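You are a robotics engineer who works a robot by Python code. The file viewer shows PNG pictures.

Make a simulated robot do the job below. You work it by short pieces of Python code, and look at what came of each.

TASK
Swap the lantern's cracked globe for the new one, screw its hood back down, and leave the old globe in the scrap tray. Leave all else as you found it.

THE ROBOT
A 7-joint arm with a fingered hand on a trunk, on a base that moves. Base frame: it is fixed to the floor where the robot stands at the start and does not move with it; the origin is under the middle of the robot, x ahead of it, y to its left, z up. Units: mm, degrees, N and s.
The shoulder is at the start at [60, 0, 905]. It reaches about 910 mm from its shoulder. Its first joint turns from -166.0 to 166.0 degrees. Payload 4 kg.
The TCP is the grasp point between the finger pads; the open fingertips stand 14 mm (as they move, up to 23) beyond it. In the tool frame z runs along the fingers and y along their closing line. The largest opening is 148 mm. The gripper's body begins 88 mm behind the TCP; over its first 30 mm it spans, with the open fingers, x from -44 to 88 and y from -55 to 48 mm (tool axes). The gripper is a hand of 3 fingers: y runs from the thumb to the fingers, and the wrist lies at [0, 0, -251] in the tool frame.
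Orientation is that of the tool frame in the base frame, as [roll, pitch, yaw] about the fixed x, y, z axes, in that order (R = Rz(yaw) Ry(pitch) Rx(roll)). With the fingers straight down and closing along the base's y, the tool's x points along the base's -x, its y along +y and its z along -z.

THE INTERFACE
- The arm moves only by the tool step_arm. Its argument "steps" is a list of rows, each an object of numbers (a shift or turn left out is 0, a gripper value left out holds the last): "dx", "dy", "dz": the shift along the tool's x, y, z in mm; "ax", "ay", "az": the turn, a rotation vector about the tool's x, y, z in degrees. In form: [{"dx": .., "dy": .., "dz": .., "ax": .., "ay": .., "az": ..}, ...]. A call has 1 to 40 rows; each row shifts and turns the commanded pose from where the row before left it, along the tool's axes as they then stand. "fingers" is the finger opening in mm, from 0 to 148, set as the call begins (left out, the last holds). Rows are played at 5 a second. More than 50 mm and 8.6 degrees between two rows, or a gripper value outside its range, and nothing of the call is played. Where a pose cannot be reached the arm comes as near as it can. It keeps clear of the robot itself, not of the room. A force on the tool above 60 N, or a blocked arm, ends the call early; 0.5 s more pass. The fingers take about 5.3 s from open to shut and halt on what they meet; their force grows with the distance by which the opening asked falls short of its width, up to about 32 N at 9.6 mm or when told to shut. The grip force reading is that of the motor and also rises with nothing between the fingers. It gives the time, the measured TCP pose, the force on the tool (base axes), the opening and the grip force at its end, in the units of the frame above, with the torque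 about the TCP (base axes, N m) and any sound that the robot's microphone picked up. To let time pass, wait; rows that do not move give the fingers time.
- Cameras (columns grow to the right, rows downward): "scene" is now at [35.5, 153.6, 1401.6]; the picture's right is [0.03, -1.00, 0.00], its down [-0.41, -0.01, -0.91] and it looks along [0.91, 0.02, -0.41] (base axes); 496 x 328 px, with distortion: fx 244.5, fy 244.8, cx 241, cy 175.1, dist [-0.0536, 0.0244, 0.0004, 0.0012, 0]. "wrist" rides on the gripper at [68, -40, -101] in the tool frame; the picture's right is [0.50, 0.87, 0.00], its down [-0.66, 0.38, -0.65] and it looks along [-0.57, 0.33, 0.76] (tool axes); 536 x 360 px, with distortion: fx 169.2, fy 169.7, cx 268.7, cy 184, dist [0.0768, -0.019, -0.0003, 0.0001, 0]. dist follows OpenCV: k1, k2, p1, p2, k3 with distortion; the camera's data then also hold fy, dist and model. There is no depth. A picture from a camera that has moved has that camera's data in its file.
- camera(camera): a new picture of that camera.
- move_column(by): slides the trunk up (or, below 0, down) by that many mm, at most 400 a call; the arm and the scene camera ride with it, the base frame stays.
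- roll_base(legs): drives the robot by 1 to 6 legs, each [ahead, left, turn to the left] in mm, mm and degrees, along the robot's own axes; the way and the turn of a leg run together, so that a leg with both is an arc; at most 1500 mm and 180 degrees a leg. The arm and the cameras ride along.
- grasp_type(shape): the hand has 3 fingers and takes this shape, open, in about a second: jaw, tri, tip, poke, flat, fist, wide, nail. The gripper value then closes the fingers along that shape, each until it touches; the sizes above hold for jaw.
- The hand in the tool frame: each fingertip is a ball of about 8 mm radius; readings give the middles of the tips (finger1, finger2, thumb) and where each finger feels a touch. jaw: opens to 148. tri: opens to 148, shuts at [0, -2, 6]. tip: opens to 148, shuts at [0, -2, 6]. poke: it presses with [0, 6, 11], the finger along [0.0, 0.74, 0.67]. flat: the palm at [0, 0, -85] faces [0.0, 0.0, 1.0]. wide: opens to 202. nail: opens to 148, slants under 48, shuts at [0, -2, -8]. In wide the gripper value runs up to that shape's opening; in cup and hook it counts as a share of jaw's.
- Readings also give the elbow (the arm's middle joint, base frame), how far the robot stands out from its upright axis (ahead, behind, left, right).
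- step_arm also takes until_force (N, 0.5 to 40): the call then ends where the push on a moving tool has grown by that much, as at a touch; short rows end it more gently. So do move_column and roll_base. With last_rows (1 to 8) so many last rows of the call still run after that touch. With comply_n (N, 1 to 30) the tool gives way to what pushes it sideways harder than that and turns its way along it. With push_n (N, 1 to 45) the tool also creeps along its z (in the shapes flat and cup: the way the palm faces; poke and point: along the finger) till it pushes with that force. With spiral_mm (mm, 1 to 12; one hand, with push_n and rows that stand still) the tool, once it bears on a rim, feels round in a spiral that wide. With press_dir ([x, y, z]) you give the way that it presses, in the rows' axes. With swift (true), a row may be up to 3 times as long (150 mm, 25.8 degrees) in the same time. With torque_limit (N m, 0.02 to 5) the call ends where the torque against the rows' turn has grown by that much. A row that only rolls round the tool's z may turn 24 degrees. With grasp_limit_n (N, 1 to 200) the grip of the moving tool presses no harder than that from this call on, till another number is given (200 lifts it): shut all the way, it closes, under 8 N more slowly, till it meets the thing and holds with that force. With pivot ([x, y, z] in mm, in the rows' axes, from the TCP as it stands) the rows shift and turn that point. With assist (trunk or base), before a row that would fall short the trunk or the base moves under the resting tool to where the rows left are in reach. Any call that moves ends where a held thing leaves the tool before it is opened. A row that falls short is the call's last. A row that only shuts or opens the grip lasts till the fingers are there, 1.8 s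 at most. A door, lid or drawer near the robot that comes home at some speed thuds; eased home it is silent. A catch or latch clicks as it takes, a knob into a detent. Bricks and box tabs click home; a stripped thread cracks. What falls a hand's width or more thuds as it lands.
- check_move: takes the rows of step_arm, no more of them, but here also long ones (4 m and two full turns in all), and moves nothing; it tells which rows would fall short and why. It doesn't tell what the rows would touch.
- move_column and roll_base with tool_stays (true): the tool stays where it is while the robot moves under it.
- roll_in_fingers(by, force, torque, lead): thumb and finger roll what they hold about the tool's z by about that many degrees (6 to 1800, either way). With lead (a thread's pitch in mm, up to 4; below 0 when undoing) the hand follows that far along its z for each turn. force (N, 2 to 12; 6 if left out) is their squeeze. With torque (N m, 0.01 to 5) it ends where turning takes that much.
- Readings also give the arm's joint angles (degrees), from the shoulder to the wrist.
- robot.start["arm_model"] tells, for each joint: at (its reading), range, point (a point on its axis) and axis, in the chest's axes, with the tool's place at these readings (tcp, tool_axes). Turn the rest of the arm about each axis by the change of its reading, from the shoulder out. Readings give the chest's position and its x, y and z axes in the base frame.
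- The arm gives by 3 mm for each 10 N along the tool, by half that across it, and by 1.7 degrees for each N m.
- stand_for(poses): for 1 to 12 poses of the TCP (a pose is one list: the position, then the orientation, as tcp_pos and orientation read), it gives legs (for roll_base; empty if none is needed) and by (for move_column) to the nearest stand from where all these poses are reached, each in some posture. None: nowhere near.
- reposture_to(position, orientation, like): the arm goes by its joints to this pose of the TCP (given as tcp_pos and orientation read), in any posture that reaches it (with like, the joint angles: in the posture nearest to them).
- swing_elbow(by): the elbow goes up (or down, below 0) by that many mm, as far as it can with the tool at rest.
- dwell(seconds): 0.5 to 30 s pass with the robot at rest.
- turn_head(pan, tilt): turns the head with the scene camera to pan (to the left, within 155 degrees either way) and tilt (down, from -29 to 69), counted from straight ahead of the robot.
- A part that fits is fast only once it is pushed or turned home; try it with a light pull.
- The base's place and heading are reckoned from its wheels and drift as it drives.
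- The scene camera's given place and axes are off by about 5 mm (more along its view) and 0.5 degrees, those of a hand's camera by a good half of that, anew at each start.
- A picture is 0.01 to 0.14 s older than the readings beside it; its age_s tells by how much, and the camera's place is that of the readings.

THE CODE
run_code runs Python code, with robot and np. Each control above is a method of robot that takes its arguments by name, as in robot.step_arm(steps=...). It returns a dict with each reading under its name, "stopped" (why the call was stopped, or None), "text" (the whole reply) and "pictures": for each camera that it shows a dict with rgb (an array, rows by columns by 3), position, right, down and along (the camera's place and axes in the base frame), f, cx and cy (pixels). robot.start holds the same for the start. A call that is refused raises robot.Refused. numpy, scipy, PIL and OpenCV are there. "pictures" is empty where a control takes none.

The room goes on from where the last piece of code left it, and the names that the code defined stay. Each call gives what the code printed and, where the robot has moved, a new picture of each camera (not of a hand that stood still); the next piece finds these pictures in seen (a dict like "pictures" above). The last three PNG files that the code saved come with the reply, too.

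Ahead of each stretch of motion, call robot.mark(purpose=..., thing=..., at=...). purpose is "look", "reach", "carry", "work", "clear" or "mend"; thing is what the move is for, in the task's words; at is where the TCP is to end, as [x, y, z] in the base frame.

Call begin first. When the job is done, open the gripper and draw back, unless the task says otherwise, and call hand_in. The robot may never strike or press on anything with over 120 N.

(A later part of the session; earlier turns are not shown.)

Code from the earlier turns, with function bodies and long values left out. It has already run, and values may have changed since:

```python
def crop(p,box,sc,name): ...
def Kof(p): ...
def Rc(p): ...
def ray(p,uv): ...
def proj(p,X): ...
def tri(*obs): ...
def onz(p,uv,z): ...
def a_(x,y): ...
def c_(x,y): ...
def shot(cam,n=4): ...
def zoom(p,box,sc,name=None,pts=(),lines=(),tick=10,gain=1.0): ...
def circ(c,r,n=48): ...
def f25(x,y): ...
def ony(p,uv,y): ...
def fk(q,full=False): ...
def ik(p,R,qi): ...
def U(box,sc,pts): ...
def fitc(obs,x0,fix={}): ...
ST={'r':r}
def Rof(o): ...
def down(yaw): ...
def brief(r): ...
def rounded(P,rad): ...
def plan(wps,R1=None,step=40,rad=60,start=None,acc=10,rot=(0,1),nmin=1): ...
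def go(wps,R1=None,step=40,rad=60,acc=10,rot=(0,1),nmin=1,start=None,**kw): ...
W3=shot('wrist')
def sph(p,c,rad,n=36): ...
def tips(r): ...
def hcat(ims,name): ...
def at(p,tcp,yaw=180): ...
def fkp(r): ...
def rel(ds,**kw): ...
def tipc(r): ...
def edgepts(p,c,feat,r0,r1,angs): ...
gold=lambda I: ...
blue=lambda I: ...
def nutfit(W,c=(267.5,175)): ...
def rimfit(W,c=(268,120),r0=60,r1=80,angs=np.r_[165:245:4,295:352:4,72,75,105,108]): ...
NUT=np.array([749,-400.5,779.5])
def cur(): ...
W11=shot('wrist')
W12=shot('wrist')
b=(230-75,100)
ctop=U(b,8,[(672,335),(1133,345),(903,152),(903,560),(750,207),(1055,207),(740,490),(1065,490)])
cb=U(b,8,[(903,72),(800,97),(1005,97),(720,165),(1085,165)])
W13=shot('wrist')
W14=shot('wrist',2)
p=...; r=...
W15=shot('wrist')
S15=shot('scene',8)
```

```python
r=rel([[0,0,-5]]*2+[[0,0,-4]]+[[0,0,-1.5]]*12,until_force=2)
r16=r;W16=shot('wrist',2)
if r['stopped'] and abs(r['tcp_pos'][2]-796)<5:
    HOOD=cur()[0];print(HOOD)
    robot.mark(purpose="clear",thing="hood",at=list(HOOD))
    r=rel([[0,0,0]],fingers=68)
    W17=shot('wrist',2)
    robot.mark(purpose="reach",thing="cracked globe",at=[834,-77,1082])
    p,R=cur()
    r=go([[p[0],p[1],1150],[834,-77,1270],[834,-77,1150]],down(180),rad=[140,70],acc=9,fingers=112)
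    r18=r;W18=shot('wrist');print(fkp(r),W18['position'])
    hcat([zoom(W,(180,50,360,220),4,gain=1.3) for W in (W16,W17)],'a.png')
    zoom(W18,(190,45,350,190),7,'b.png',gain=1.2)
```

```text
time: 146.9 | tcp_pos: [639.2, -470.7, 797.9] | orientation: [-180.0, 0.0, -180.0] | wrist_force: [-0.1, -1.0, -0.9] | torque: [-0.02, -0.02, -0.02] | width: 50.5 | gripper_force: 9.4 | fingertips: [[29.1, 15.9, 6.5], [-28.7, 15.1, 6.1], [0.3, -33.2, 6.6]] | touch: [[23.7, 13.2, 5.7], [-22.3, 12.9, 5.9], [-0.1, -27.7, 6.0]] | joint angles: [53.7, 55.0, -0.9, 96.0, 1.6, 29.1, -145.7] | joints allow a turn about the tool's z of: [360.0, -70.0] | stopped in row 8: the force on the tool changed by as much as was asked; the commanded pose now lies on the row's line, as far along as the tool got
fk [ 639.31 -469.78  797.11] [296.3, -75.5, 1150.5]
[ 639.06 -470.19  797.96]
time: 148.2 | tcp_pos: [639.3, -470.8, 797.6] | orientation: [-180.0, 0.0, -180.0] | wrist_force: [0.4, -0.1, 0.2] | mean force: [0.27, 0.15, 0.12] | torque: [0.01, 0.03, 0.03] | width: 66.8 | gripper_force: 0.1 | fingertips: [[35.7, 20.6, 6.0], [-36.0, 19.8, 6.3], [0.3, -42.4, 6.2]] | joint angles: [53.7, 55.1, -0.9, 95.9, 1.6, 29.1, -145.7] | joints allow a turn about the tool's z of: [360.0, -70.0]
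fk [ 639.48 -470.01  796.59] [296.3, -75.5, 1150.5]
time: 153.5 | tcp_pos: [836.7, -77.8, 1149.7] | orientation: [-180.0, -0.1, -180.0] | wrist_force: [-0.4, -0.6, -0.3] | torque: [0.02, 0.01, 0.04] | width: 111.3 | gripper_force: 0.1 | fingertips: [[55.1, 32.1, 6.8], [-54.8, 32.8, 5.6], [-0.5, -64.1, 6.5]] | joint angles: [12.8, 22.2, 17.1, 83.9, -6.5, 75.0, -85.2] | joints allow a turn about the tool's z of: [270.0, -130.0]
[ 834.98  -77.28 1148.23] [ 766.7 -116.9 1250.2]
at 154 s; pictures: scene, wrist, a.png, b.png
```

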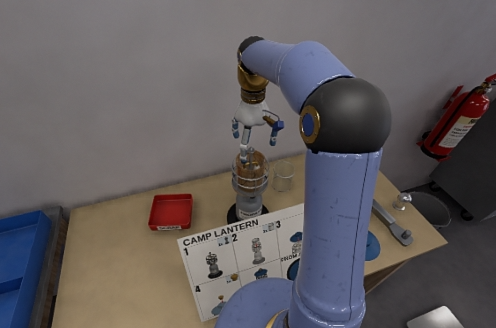

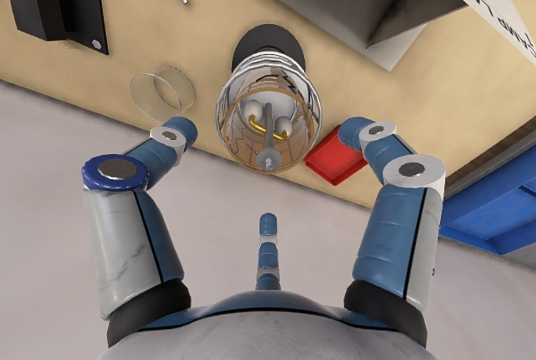

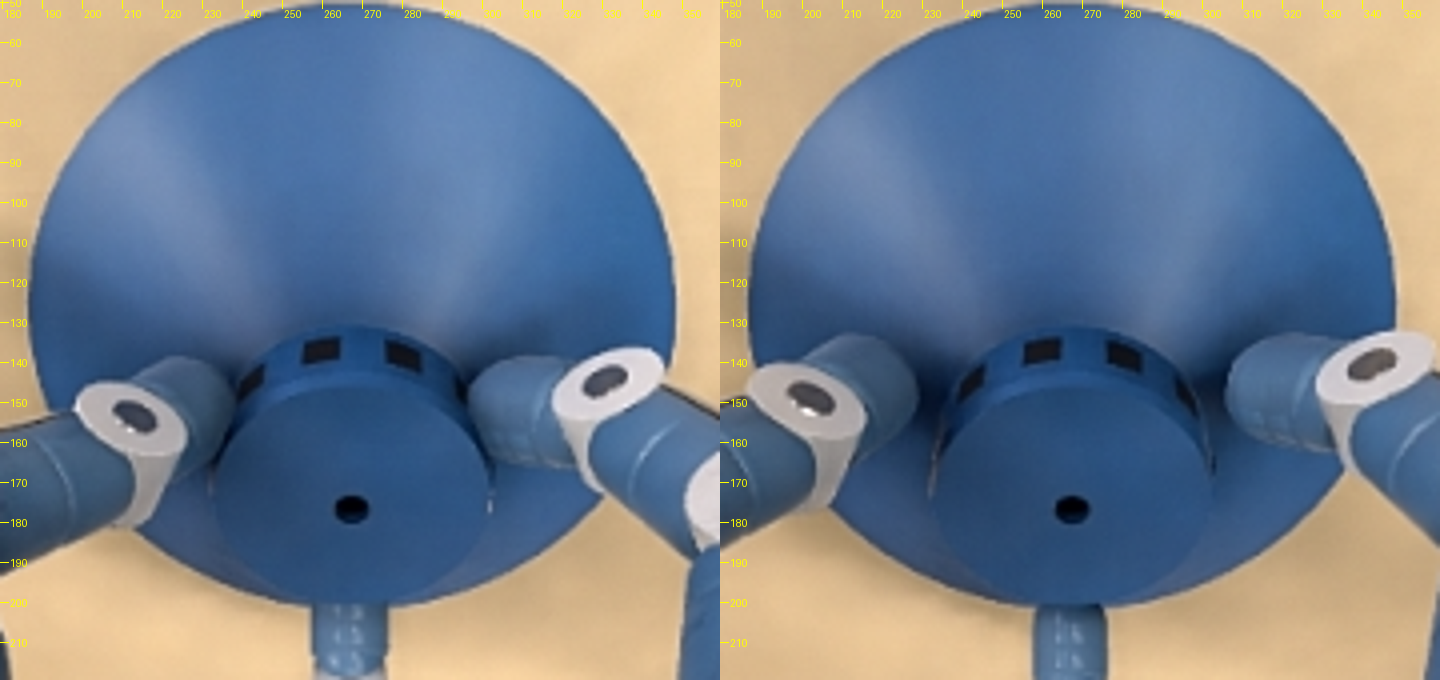

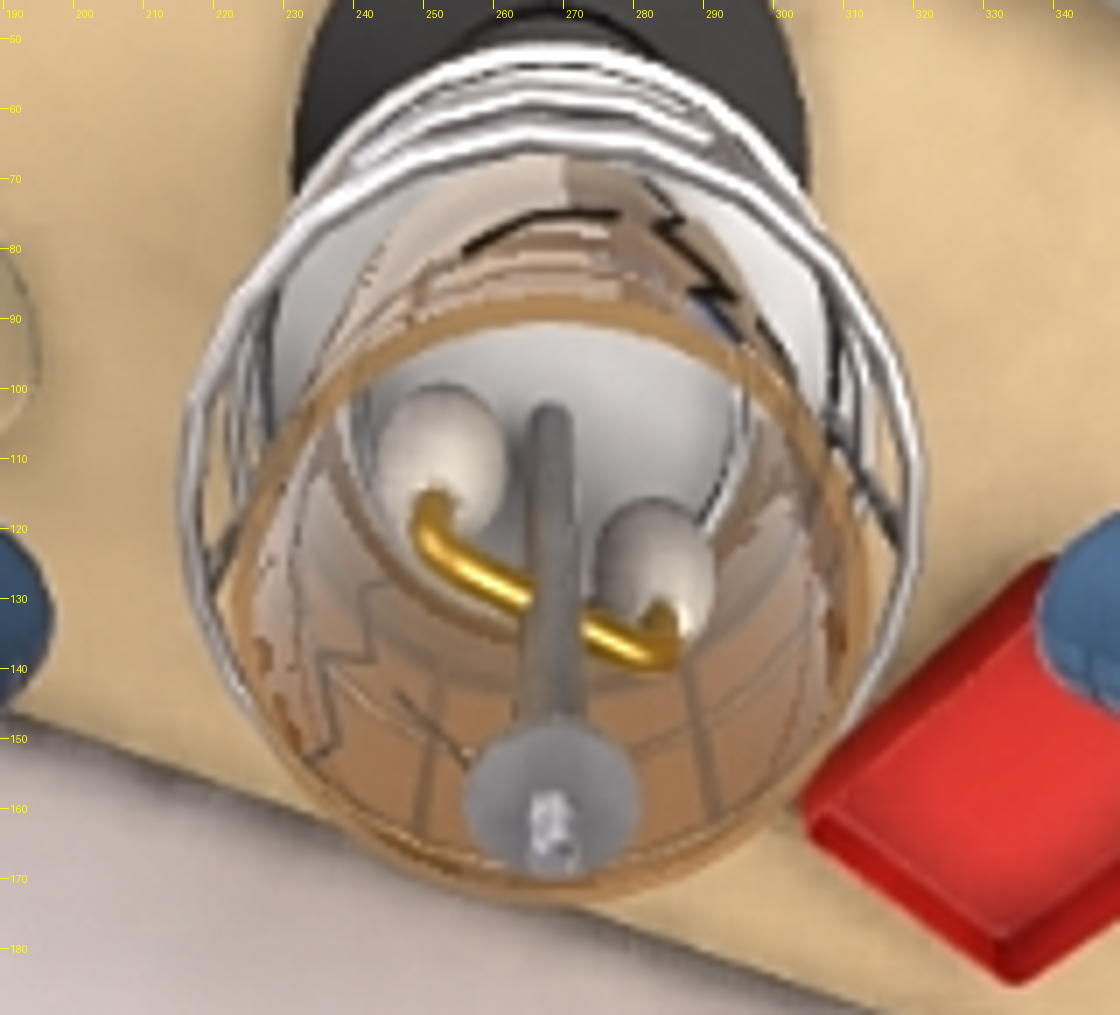

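```python
b=(190,45);bs2=(220,130)
gW=U(b,7,[(230,600),(876,600),(552,296),(552,906),(330,388),(775,385),(330,815),(775,815)])
gS=U(bs2,14,[(225,420),(640,420),(432,570),(310,293),(555,293)])
print('globe',fitc([(W18,gW),(S15,gS)],[834,-77,1090,47]))
for rr in (46,47,48): print(fitc([(W18,gW)],[834,-77,1090,47],{3:rr}))
print('axis-fixed',fitc([(W18,gW)],[834,-77,1090,47],{0:834.3,1:-78}))
cW=U(b,7,[(190,490),(915,490),(552,135),(300,235),(815,248),(225,680),(880,680)])
cS=U(bs2,14,[(180,510),(685,510),(432,695),(260,640),(600,645)])
print('cage',fitc([(W18,cW),(S15,cS)],[834,-77,1050,60]),fitc([(W18,cW)],[834,-77,1050,60],{0:834.3,1:-78}))
print('mantle',tri((W18,U(b,7,[(443,462)])[0]),(S15,U(bs2,14,[(515,540)])[0])))
for z in (990,995,1000): print(onz(W18,U(b,7,[(551,420)])[0],z))
print('rod',onz(W18,U(b,7,[(553,848)])[0],1140))
print('collar',fitc([(W18,U(b,7,[(465,800),(640,800),(553,720),(553,878)]))],[834,-77,1130,11],{2:1130}))
```

```text
globe (array([ 832.28,  -78.86, 1093.65,   43.9 ]), 0.66)
(array([ 835.53,  -76.81, 1085.84,   46.  ]), 0.42)
(array([ 837.02,  -75.94, 1082.27,   47.  ]), 0.42)
(array([ 838.52,  -75.06, 1078.69,   48.  ]), 0.42)
axis-fixed (array([ 834.3 ,  -78.  , 1089.24,   45.07]), 0.49)
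cage (array([ 833.69,  -78.2 , 1065.55,   56.83]), 0.64) (array([ 834.3 ,  -78.  , 1064.98,   57.17]), 0.4)
mantle (array([ 830.69, -100.33, 1049.39]), [0.4, 0.4])
[831.6  -79.47 990.  ]
[830.36 -80.19 995.  ]
[ 829.11  -80.91 1000.  ]
rod [ 832.57  -78.64 1140.  ]
collar (array([ 833.02,  -78.44, 1130.  ,   10.66]), 0.32)
at 154 s; pictures: none, as the robot has not moved
```

```python
r=go([[833.6,-76.7,1089]],down(180),step=14,acc=4,fingers=104,start=(np.array([835.2,-77.2,1149.3]),cur()[1]))
r19=r;W19=shot('wrist');print(fkp(r),W19['position'])
zoom(W19,(180,55,360,215),6,'b.png',gain=1.2)
S19=shot('scene',8);zoom(S19,(220,130,300,200),12,'a.png',gain=1.4)
```

```text
time: 155.4 | tcp_pos: [832.2, -76.3, 1088.5] | orientation: [-180.0, 0.0, -180.0] | wrist_force: [-0.7, 0.4, 0.0] | torque: [-0.01, 0.02, 0.01] | width: 101.8 | gripper_force: 0.0 | fingertips: [[51.9, 30.4, 5.7], [-52.1, 30.1, 5.5], [0.2, -60.3, 6.1]] | joint angles: [12.6, 24.2, 16.6, 91.7, -7.4, 65.2, -84.3] | joints allow a turn about the tool's z of: [310.0, -130.0]
[ 832.37  -76.37 1088.87] [ 763.6 -115.6 1190.5]
at 155 s; pictures: scene, wrist, b.png, a.png
```

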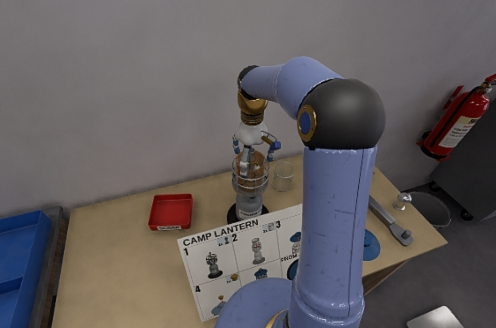

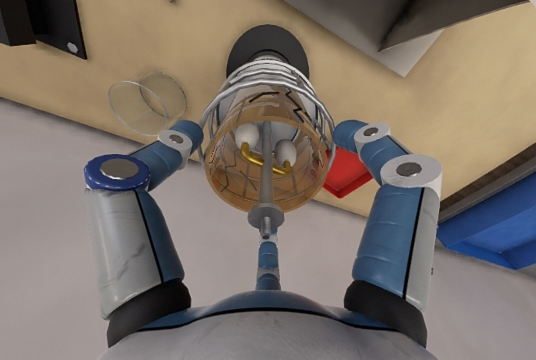

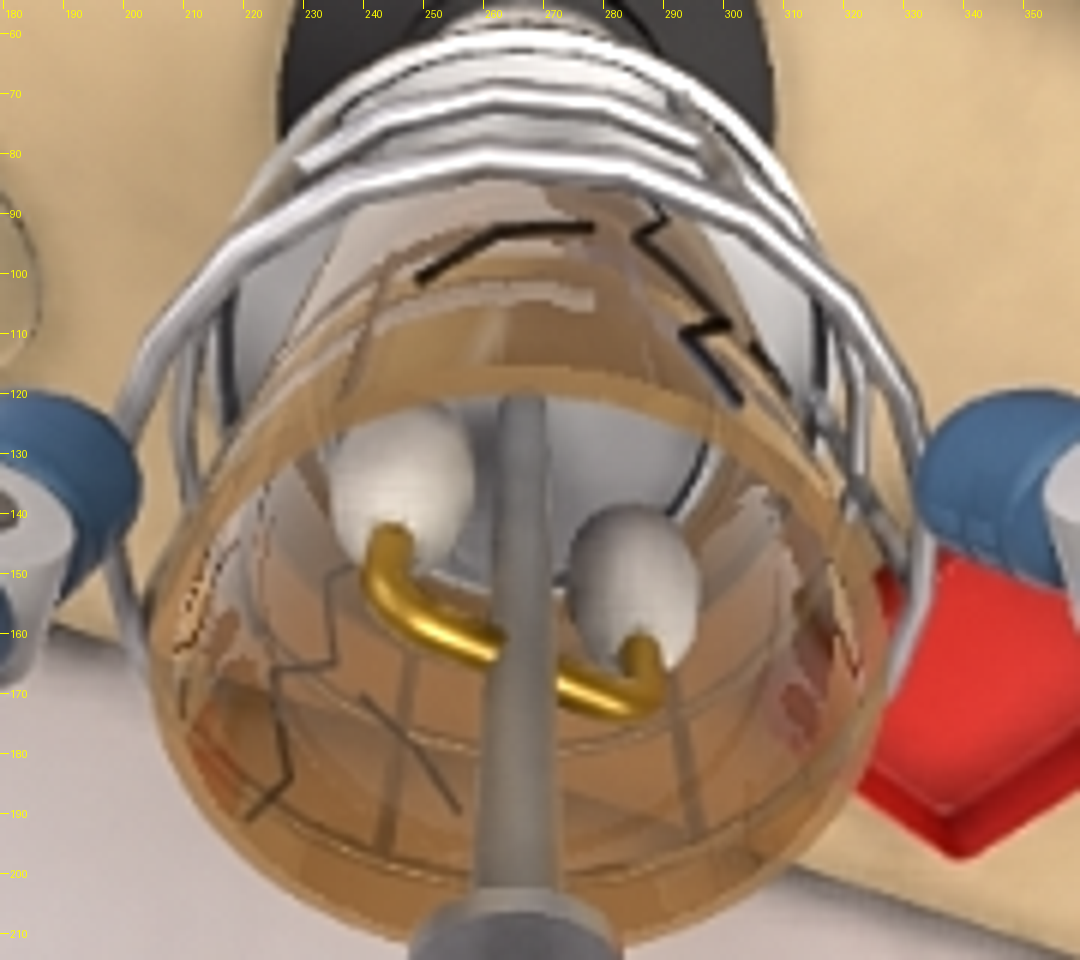

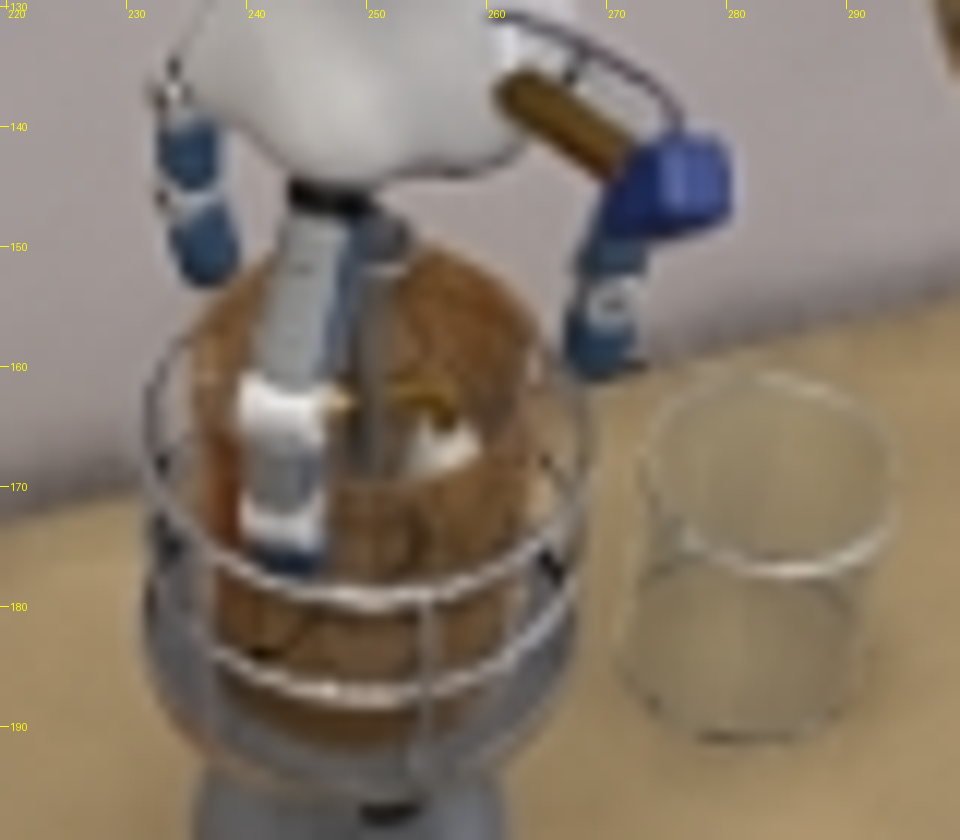

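```python
b19=(180,55)
gW19=U(b19,6,[(150,655),(886,655),(520,364),(290,440),(750,440),(230,845),(810,845),(370,935),(670,935)])
cW19=U(b19,6,[(490,158),(625,168),(350,192),(235,252),(150,350),(750,220),(850,300),(912,405),(115,580),(922,590)])
A=at(W18,[834.8,-77.2,1149.3]);B=at(W19,[832.6,-76.4,1089])
print('globe',fitc([(A,gW),(B,gW19)],[834,-77,1090,47]))
print('cage',fitc([(A,cW),(B,cW19)],[834,-77,1060,57]))
print('globe',fitc([(B,gW19)],[834,-77,1090,47],{3:45}))
```

```text
globe (array([ 834.6 ,  -77.71, 1089.21,   44.86]), 0.54)
cage (array([ 836.85,  -76.48, 1058.81,   59.11]), 0.35)
globe (array([ 835.16,  -77.39, 1088.62,   45.  ]), 0.46)
at 155 s; pictures: none, as the robot has not moved
```

```python
r=rel([[0.8,-0.2,-2.5],[0.4,-0.1,-1.5],[0,0,0],[0,0,0]],fingers=0,grasp_limit_n=8);print(tipc(r))
r20=r;W20=shot('wrist');print(W20['position'])
zoom(W20,(180,55,360,225),6,'b.png',gain=1.2)
```

```text
time: 156.6 | tcp_pos: [834.6, -75.8, 1084.2] | orientation: [-180.0, 0.0, -180.0] | wrist_force: [-0.2, 0.4, 0.2] | mean force: [-0.34, 0.25, 0.2] | torque: [-0.02, -0.01, 0.03] | width: 89.7 | gripper_force: 8.1 | fingertips: [[45.0, 26.8, 5.6], [-44.4, 26.3, 6.3], [-0.5, -54.9, 5.6]] | touch: [[41.0, 22.8, 5.8], [-38.5, 22.0, 6.0], [0.2, -47.4, 5.6]] | joint angles: [12.6, 24.7, 16.6, 91.7, -7.5, 64.7, -84.3] | joints allow a turn about the tool's z of: [310.0, -130.0]
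fk [ 834.05  -76.43 1084.81] [296.4, -75.2, 1150.5]
(array([ 0.46, -1.91]), np.float64(52.99431854705634))
[ 764.3 -115.7 1187.6]
at 157 s; pictures: scene, wrist, b.png
```

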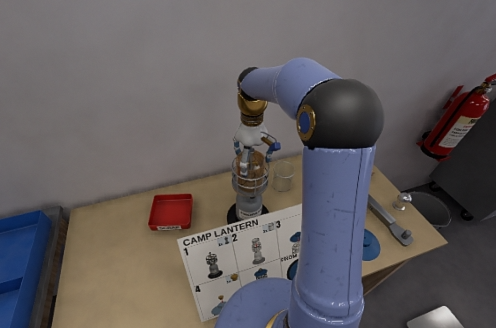

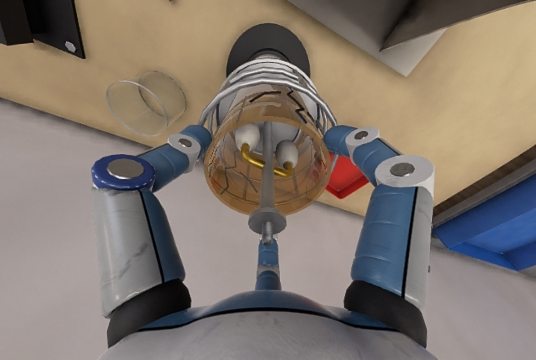

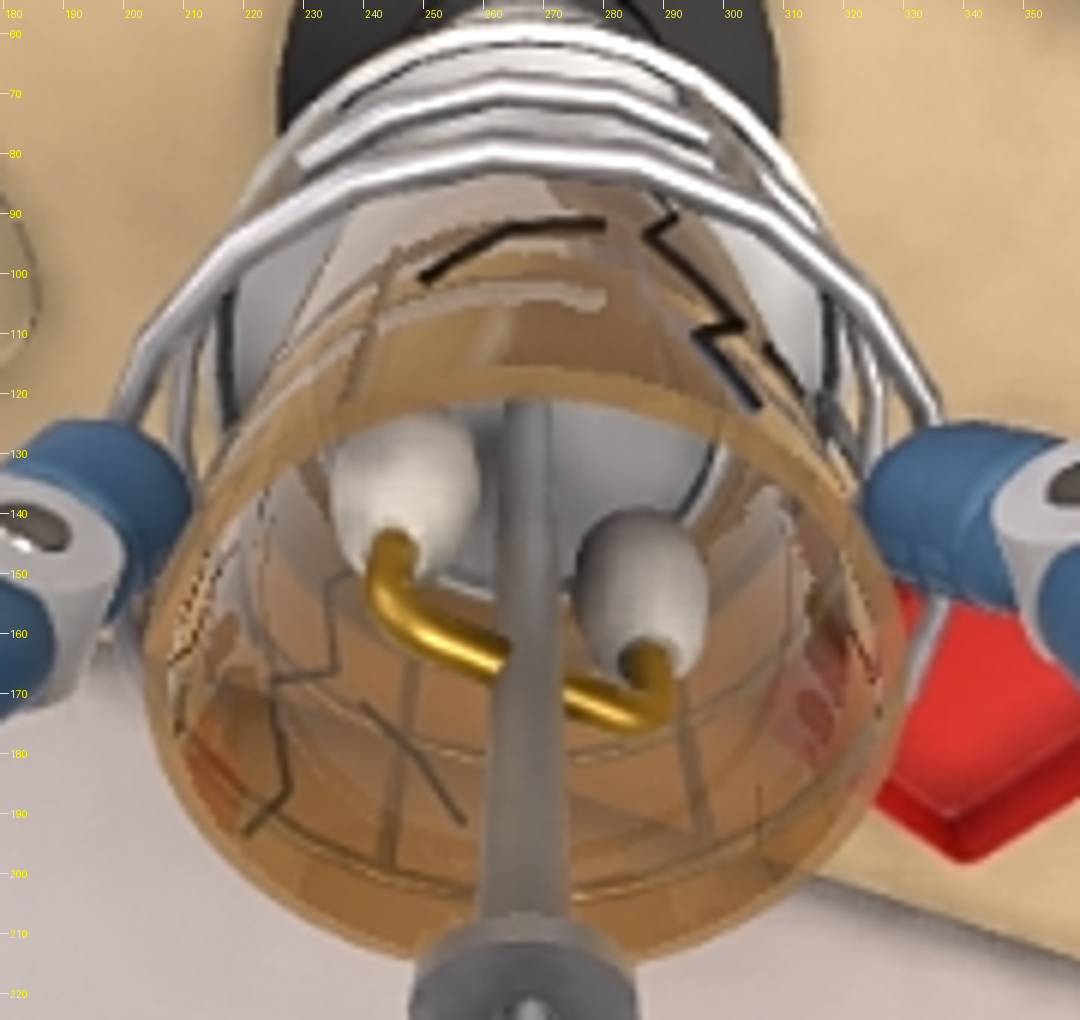

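```python
GLTCP=np.array([833.8,-76.2,1085.0])
robot.mark(purpose="carry",thing="cracked globe",at=[915,217,857])
r=rel([[0,0,2],[0,0,4],[0,0,5],[0,0,5]],until_force=7)
W21=shot('wrist',2)
if not r['stopped'] and r['width']>85:
    r=rel([[0,0,7]]+[[0,0,12]]*8+[[0,0,7]])
W22=shot('wrist',2);S22=shot('scene',4)
hcat([zoom(W,(180,55,360,225),4,gain=1.2) for W in (W21,W22)],'a.png');zoom(S22,(215,100,295,200),9,'b.png',gain=1.4)
```

```text
time: 157.7 | tcp_pos: [835.1, -77.3, 1100.8] | orientation: [-180.0, 0.0, -180.0] | wrist_force: [-0.6, 0.7, -2.0] | torque: [-0.01, 0.01, 0.01] | width: 86.9 | gripper_force: 7.8 | fingertips: [[44.9, 24.8, 5.4], [-43.0, 25.3, 6.1], [-0.1, -52.8, 6.3]] | touch: [[39.7, 22.9, 6.0], [-39.1, 22.5, 6.0], [0.3, -46.7, 5.6]] | joint angles: [12.7, 23.9, 16.7, 89.9, -7.2, 67.2, -84.5] | joints allow a turn about the tool's z of: [310.0, -130.0]
fk [ 834.81  -77.16 1101.06] [296.4, -75.3, 1150.5]
time: 160.2 | tcp_pos: [832.5, -76.0, 1211.9] | orientation: [-180.0, 0.0, -180.0] | wrist_force: [0.1, -0.6, -2.3] | torque: [-0.02, 0.0, -0.03] | width: 87.0 | gripper_force: 7.9 | fingertips: [[43.3, 25.6, 6.3], [-44.2, 24.6, 5.5], [-0.1, -52.8, 6.3]] | touch: [[38.6, 23.6, 5.7], [-39.8, 22.3, 6.1], [0.4, -46.8, 6.3]] | joint angles: [12.3, 21.0, 17.3, 74.6, -6.1, 85.3, -85.6] | joints allow a turn about the tool's z of: [270.0, -90.0]
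fk [ 833.3   -76.41 1210.49] [296.3, -75.3, 1150.5]
at 160 s; pictures: scene, wrist, a.png, b.png
```

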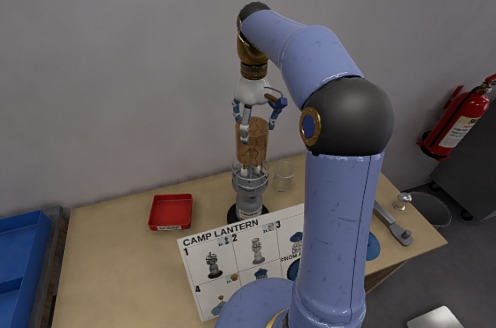

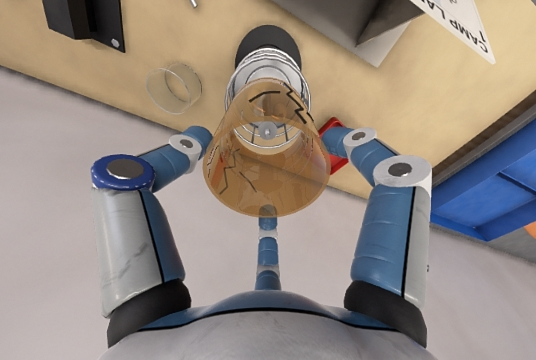

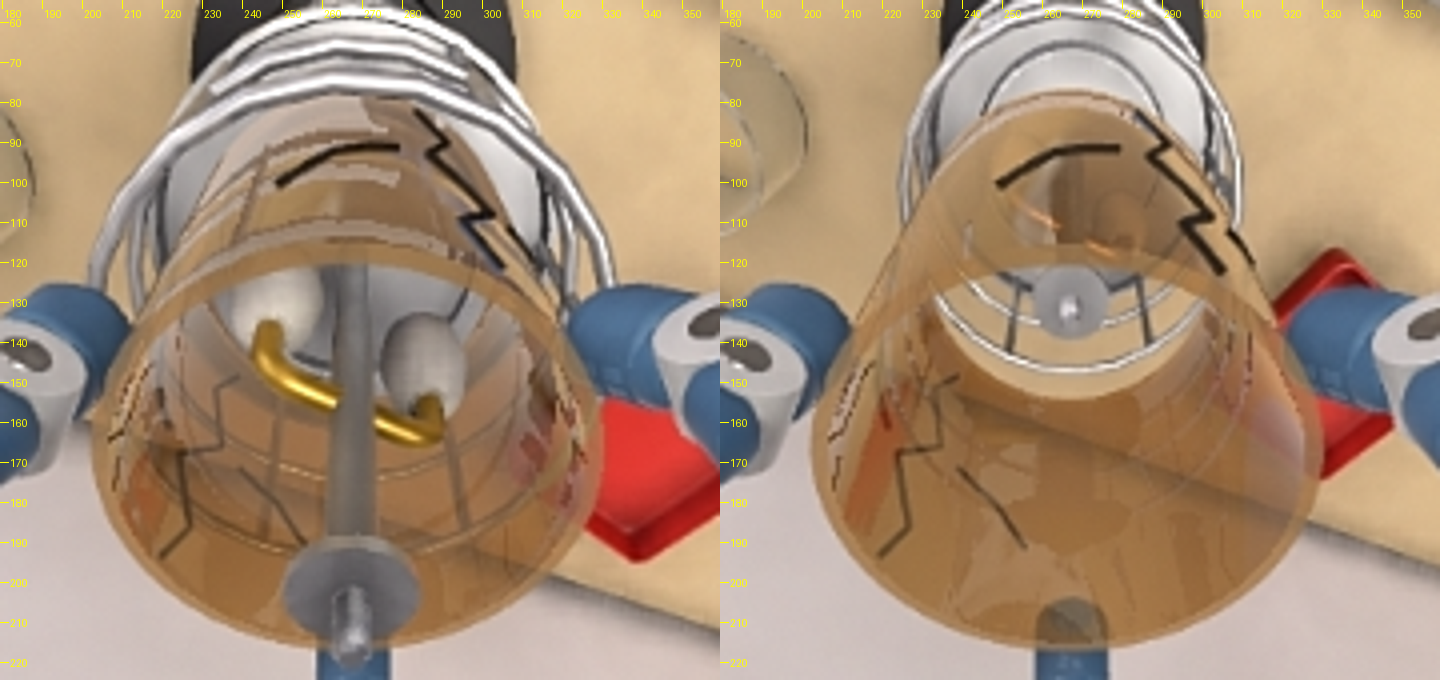

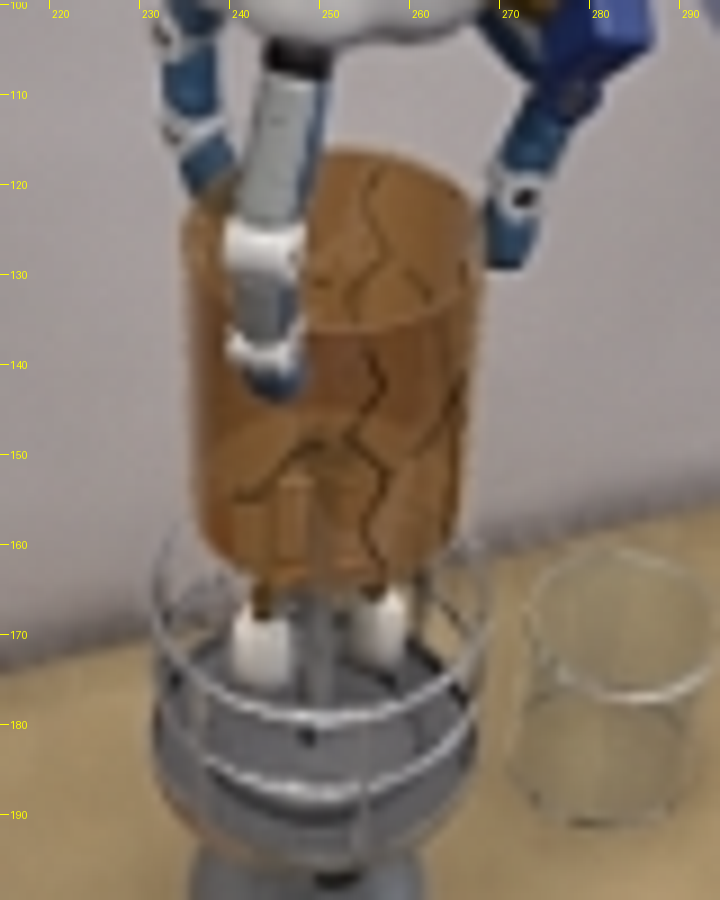

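```python
print(onz(W19,(339.5,197.5),788),onz(W18,(304,160),788),onz(W18,(334.5,185),788),onz(W3,(335,118),788),onz(W3,(366,150),788))
p,R=cur()
rows=plan([[p[0],p[1],1305],[917,218,1250],[917,218,890]],down(180),rad=[45,110],acc=6,step=36)
print(len(rows),ST['poses'][:12]);c=robot.check_move(steps=rows)['text'];print(c)
if c.startswith('every'):
    r=brief(robot.step_arm(steps=rows));print(fkp(r),r['chest position'],r['elbow'])
    W23=shot('wrist');S23=shot('scene',8);zoom(W23,(150,20,390,240),4,'a.png',gain=1.2);zoom(S23,(130,120,310,250),6,'b.png',gain=1.4)
```

```text
[997.84 292.2  788.  ] [967.47 131.31 788.  ] [997.67 291.29 788.  ] [827.3  144.15 788.  ] [855.11 309.73 788.  ]
25 [[ 832.7   -76.05 1217.57]
 [ 832.7   -76.05 1229.4 ]
 [ 832.7   -76.05 1247.16]
 [ 832.91  -75.3  1270.8 ]
 [ 837.07  -60.8  1294.85]
 [ 846.67  -27.31 1295.88]
 [ 856.3     6.29 1289.6 ]
 [ 865.94   39.89 1283.31]
 [ 875.57   73.49 1277.03]
 [ 885.2   107.09 1270.74]
 [ 894.71  140.24 1262.44]
 [ 903.48  170.86 1246.98]]
would fall short: row 10, 11, 12 (row 10: joint 6 at its end (1 is at the shoulder); short by 17.0 mm and 0.0 degrees; another posture of the arm reaches the last pose; with assist the robot looks for a place from which the rows are in reach)
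fingertips at the last pose, as now bent (base frame): [[875.0, 243.0, 883.0], [963.0, 242.0, 883.0], [919.0, 164.0, 883.0]]
at 160 s; pictures: scene, wrist
```

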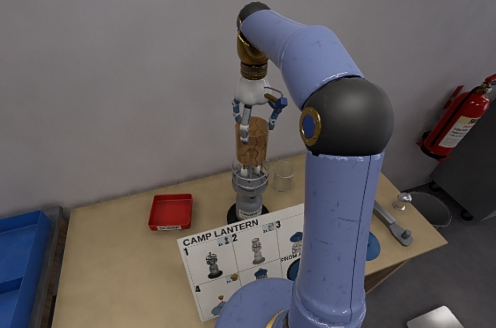

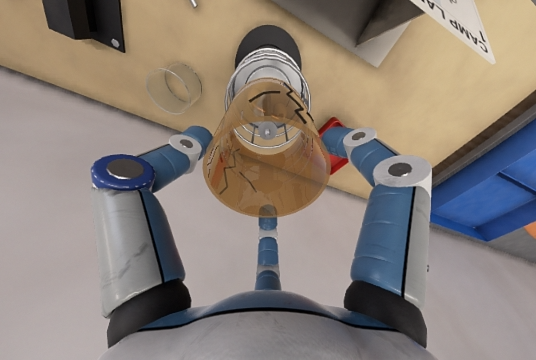

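```python
rows=plan([[p[0],p[1],1295],[845,90,1275],[911,218,1060],[911,218,890]],down(180),rad=[40,80,80],acc=6,step=36)
print(len(rows),ST['poses'][:12]);c=robot.check_move(steps=rows)['text'];print(c)
if c.startswith('every'):
    r=brief(robot.step_arm(steps=rows));print(fkp(r),r['chest position'],r['elbow'])
    W23=shot('wrist');S23=shot('scene',8);zoom(W23,(150,20,390,240),4,'a.png',gain=1.2);zoom(S23,(130,120,310,250),6,'b.png',gain=1.4)
```

```text
23 [[ 832.7   -76.05 1217.64]
 [ 832.7   -76.05 1229.62]
 [ 832.7   -76.05 1247.6 ]
 [ 832.86  -73.82 1271.34]
 [ 834.43  -52.6  1290.02]
 [ 837.08  -16.96 1287.88]
 [ 839.76   18.61 1283.44]
 [ 843.72   53.08 1274.29]
 [ 849.63   84.4  1257.86]
 [ 857.27  110.6  1234.59]
 [ 866.08  130.89 1206.33]
 [ 875.25  148.67 1176.46]]
every row is in reach
fingertips at the last pose, as now bent (base frame): [[869.0, 243.0, 883.0], [957.0, 242.0, 883.0], [913.0, 164.0, 883.0]]
time: 165.2 | tcp_pos: [913.8, 217.6, 889.0] | orientation: [-180.0, 0.0, -180.0] | wrist_force: [0.1, -0.4, -1.4] | torque: [0.0, 0.0, 0.02] | width: 87.0 | gripper_force: 7.7 | fingertips: [[45.1, 25.1, 5.8], [-43.4, 24.4, 5.2], [-0.1, -52.8, 6.3]] | touch: [[40.1, 23.0, 6.1], [-38.5, 22.4, 6.1], [0.0, -46.9, 5.8]] | joint angles: [-21.1, 67.3, 16.1, 50.1, -16.4, 64.4, -55.3] | joints allow a turn about the tool's z of: [250.0, -130.0]
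[913.12 216.92 888.3 ] [296.6, -75.1, 1150.5] [655.1, 51.1, 1248.4]
at 165 s; pictures: scene, wrist, a.png, b.png
```

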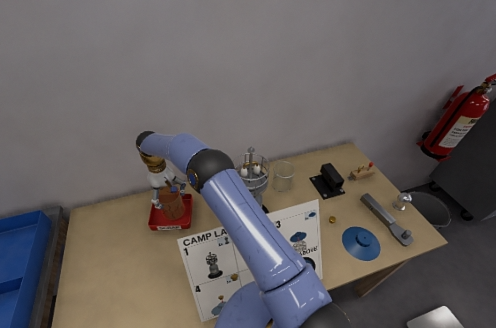

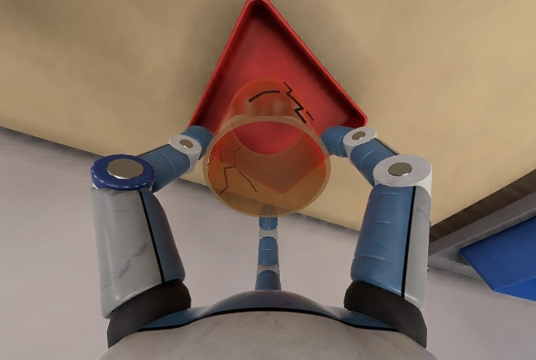

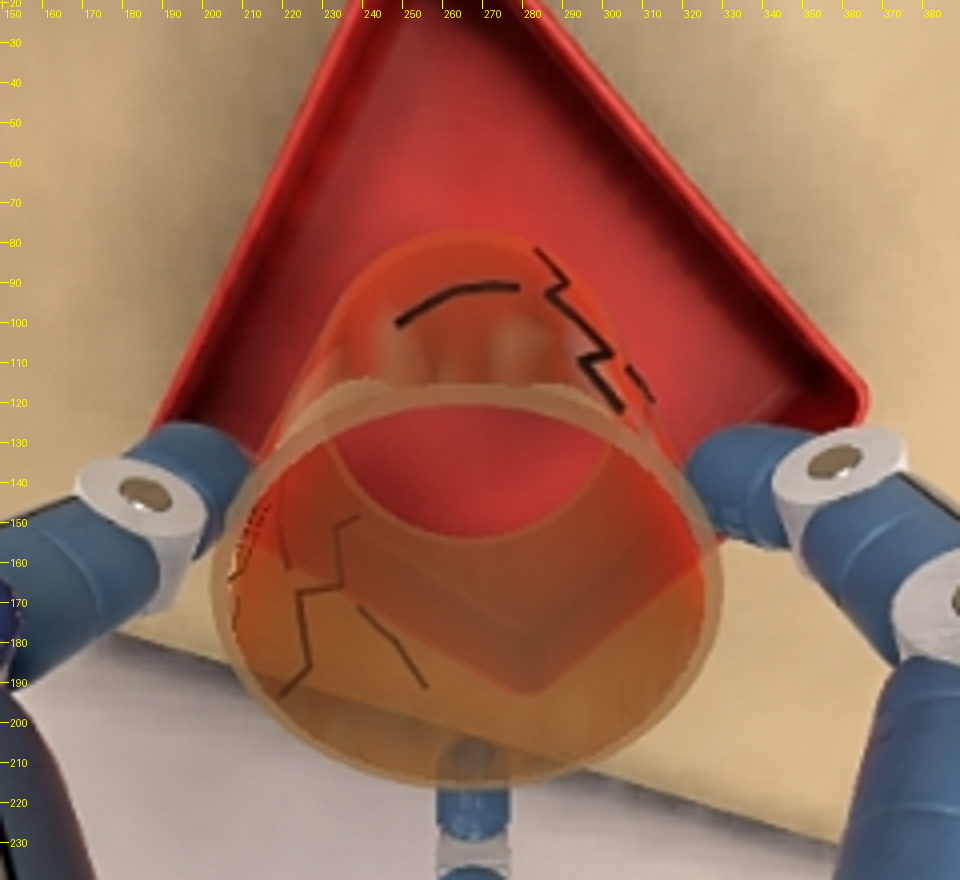

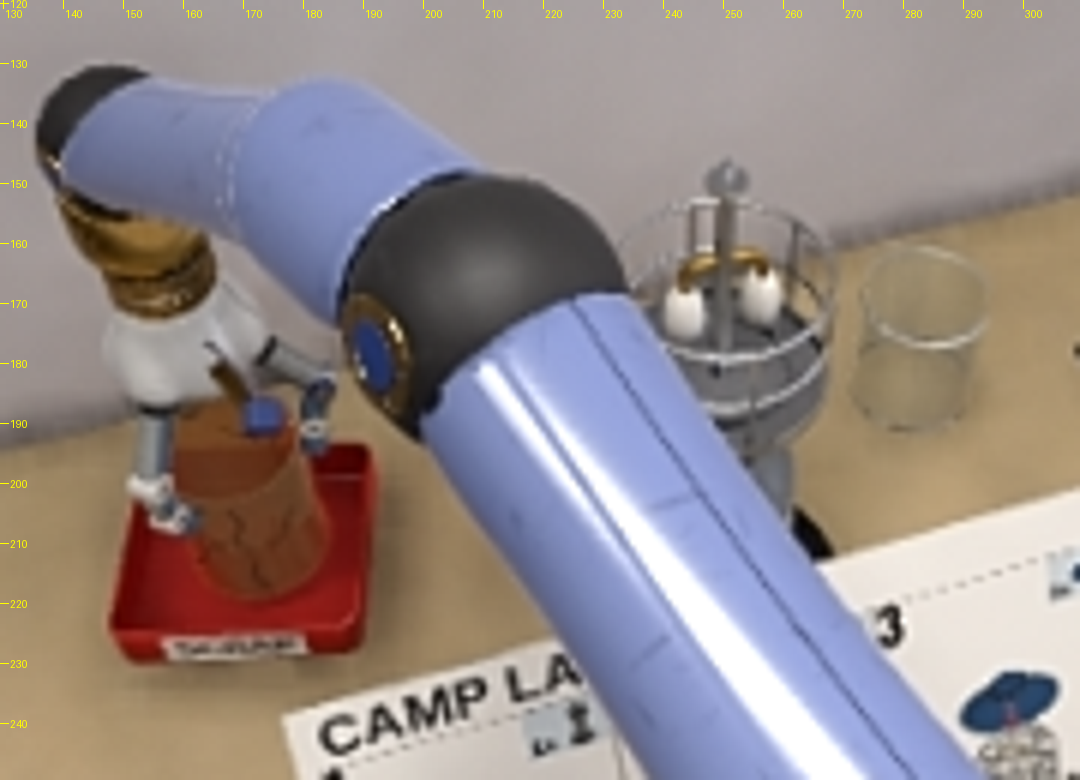

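```python
r=rel([[0,0,-5]]*4+[[0,0,-3]]+[[0,0,-1.5]]*12,until_force=2.5)
r24=r
if r['stopped'] and abs(r['tcp_pos'][2]-857)<7:
    robot.mark(purpose="clear",thing="cracked globe",at=list(cur()[0]))
    r=rel([[0,0,0]],fingers=110)
    W24=shot('wrist',2)
    p,R=cur()
    rows=plan([[p[0],p[1],1020],[860,90,1225],[870,-150,1225],[976,-266,1000],[976,-266,905]],down(180),rad=[70,90,90,60],acc=9)
    print(len(rows),ST['poses'][7:18]);c=robot.check_move(steps=rows)['text'];print(c)
    if c.startswith('every'):
        robot.mark(purpose="reach",thing="new globe",at=[976,-266,854])
        r=brief(robot.step_arm(steps=rows));print(fkp(r),r['chest position'],r['elbow'])
        r25=r;W25=shot('wrist');zoom(W25,(190,45,350,205),7,'b.png',gain=1.2,lines=[circ([976,-266,858],45)]);print(W25['position'])
```

```text
time: 167.4 | tcp_pos: [911.9, 217.5, 862.6] | orientation: [179.9, 0.0, -179.9] | wrist_force: [-0.8, -0.2, 0.0] | torque: [-0.02, 0.03, 0.0] | width: 87.0 | gripper_force: 8.5 | fingertips: [[45.1, 25.1, 5.8], [-43.4, 24.4, 5.2], [-0.1, -52.8, 6.3]] | touch: [[39.8, 23.0, 6.4], [-38.8, 21.2, 6.0], [-0.4, -47.3, 5.8]] | joint angles: [-21.3, 69.6, 15.8, 49.9, -16.6, 62.2, -55.2] | joints allow a turn about the tool's z of: [250.0, -130.0] | stopped in row 9: the force on the tool changed by as much as was asked; the commanded pose now lies on the row's line, as far along as the tool got
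fk [912.5  217.76 863.9 ] [296.4, -75.2, 1150.5]
time: 169.0 | tcp_pos: [912.0, 217.6, 862.3] | orientation: [-180.0, 0.0, -180.0] | wrist_force: [0.2, 0.5, -1.0] | mean force: [-0.21, -0.1, 0.29] | torque: [0.06, -0.01, -0.04] | width: 108.7 | gripper_force: 0.0 | fingertips: [[53.9, 30.8, 6.4], [-53.7, 30.4, 6.7], [0.6, -63.2, 6.3]] | joint angles: [-21.3, 69.7, 15.7, 49.7, -16.7, 62.3, -55.2] | joints allow a turn about the tool's z of: [250.0, -130.0]
fk [913.5  216.58 863.72] [296.4, -75.2, 1150.5]
28 [[ 892.28  168.11 1099.2 ]
 [ 883.83  147.67 1132.13]
 [ 875.53  126.54 1164.64]
 [ 868.74   99.46 1192.66]
 [ 864.48   65.68 1212.73]
 [ 863.14   27.55 1223.11]
 [ 864.25  -12.02 1225.  ]
 [ 865.9   -51.65 1225.  ]
 [ 868.67  -91.07 1222.5 ]
 [ 875.35 -128.3  1211.08]
 [ 886.28 -159.63 1189.68]]
every row is in reach
fingertips at the last pose, as now bent (base frame): [[922.0, -235.0, 901.0], [1030.0, -235.0, 901.0], [976.0, -329.0, 901.0]]
time: 175.0 | tcp_pos: [974.9, -265.7, 907.5] | orientation: [-180.0, -0.1, -179.9] | wrist_force: [-0.1, 0.1, -0.1] | torque: [0.0, 0.01, -0.01] | width: 108.8 | gripper_force: 0.0 | fingertips: [[53.9, 30.8, 6.4], [-53.7, 30.4, 6.7], [0.6, -63.2, 6.3]] | joint angles: [20.6, 71.4, 11.4, 37.5, -11.4, 71.9, -103.4] | joints allow a turn about the tool's z of: [290.0, -70.0]
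[ 976.17 -265.6   905.41] [296.5, -75.3, 1150.5] [668.0, -187.8, 1223.3]
[ 907.3 -304.9 1006.8]
at 175 s; pictures: scene, wrist, b.png
```

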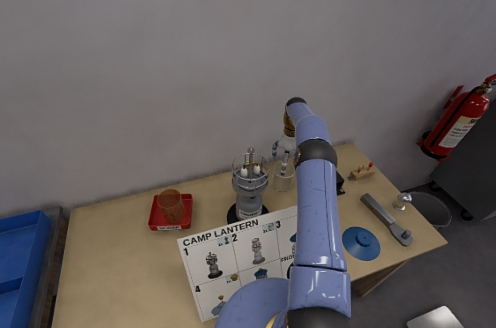

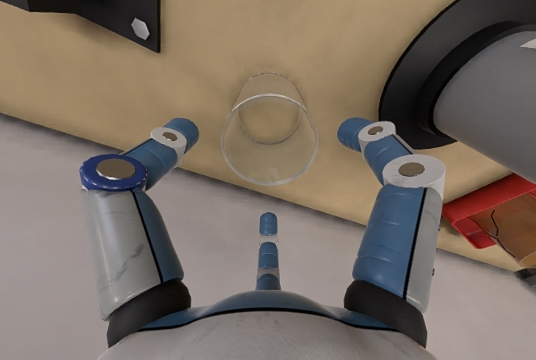

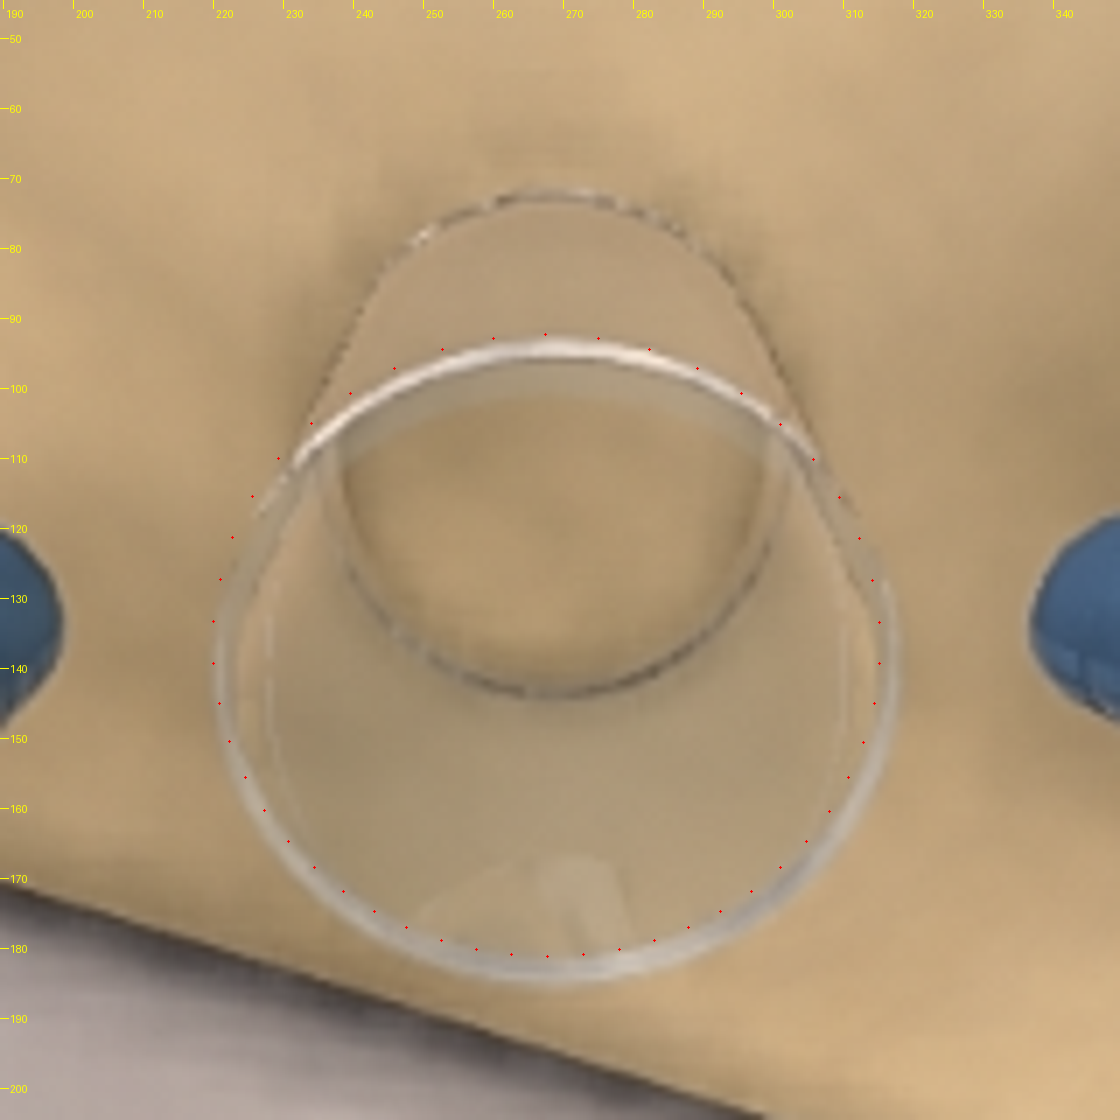

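```python
b=(190,45)
g=U(b,7,[(214,655),(902,645),(555,337),(555,986),(310,438),(800,440),(320,890),(795,890)])
x,e=fitc([(at(W25,[975.5,-265.5,906.2]),g)],[976,-266,860,45],{3:45});print(x,e)
print(fitc([(at(W25,[975.5,-265.5,906.2]),U(b,7,[(555,190),(420,235),(690,238),(555,697),(420,650),(690,648),(345,560),(768,555)]))],[976,-266,760,45],{2:758}))
if e<0.8 and abs(x[2]-863)<4:
    tgt=[x[0]-0.6,x[1]+0.5,x[2]-4.5];print(tgt)
    r=go([tgt],down(180),step=14,acc=4,fingers=103)
    W26=shot('wrist',2)
    r=rel([[0,0,0]]*2,fingers=0,grasp_limit_n=8);print(tipc(r))
    r27=r;W27=shot('wrist');hcat([zoom(W,(180,55,360,225),4,gain=1.2) for W in (W22,W27)],'a.png')
```

```text
[ 975.17 -265.41  865.02   45.  ] 0.56
(array([ 979.14, -263.45,  758.  ,   47.34]), 0.15)
[np.float64(974.5693985863651), np.float64(-264.9083258571645), np.float64(860.5202660341763)]
time: 176.7 | tcp_pos: [975.3, -266.5, 860.0] | orientation: [179.9, -0.1, -179.9] | wrist_force: [-0.2, 0.4, -0.5] | torque: [0.0, -0.01, 0.0] | width: 102.6 | gripper_force: 0.1 | fingertips: [[50.8, 29.2, 6.2], [-51.1, 30.6, 6.0], [0.0, -58.8, 6.2]] | joint angles: [20.6, 75.5, 11.2, 37.4, -11.6, 67.8, -103.3] | joints allow a turn about the tool's z of: [290.0, -70.0]
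time: 178.4 | tcp_pos: [975.3, -266.4, 860.1] | orientation: [179.9, -0.1, -179.9] | wrist_force: [-0.3, -0.3, -0.8] | mean force: [-0.32, 0.06, 0.06] | torque: [0.01, 0.01, -0.02] | width: 86.2 | gripper_force: 7.6 | fingertips: [[44.2, 25.1, 6.0], [-45.9, 26.6, 6.5], [0.5, -49.5, 5.4]] | touch: [[40.5, 22.9, 5.7], [-41.0, 23.8, 5.4], [-0.5, -44.6, 6.0]] | joint angles: [20.6, 75.5, 11.2, 37.5, -11.6, 67.8, -103.3] | joints allow a turn about the tool's z of: [290.0, -70.0]
fk [ 975.01 -265.24  858.99] [296.4, -75.4, 1150.5]
(array([-1.25,  1.63]), np.float64(51.1566372116122))
at 178 s; pictures: scene, wrist, a.png
```

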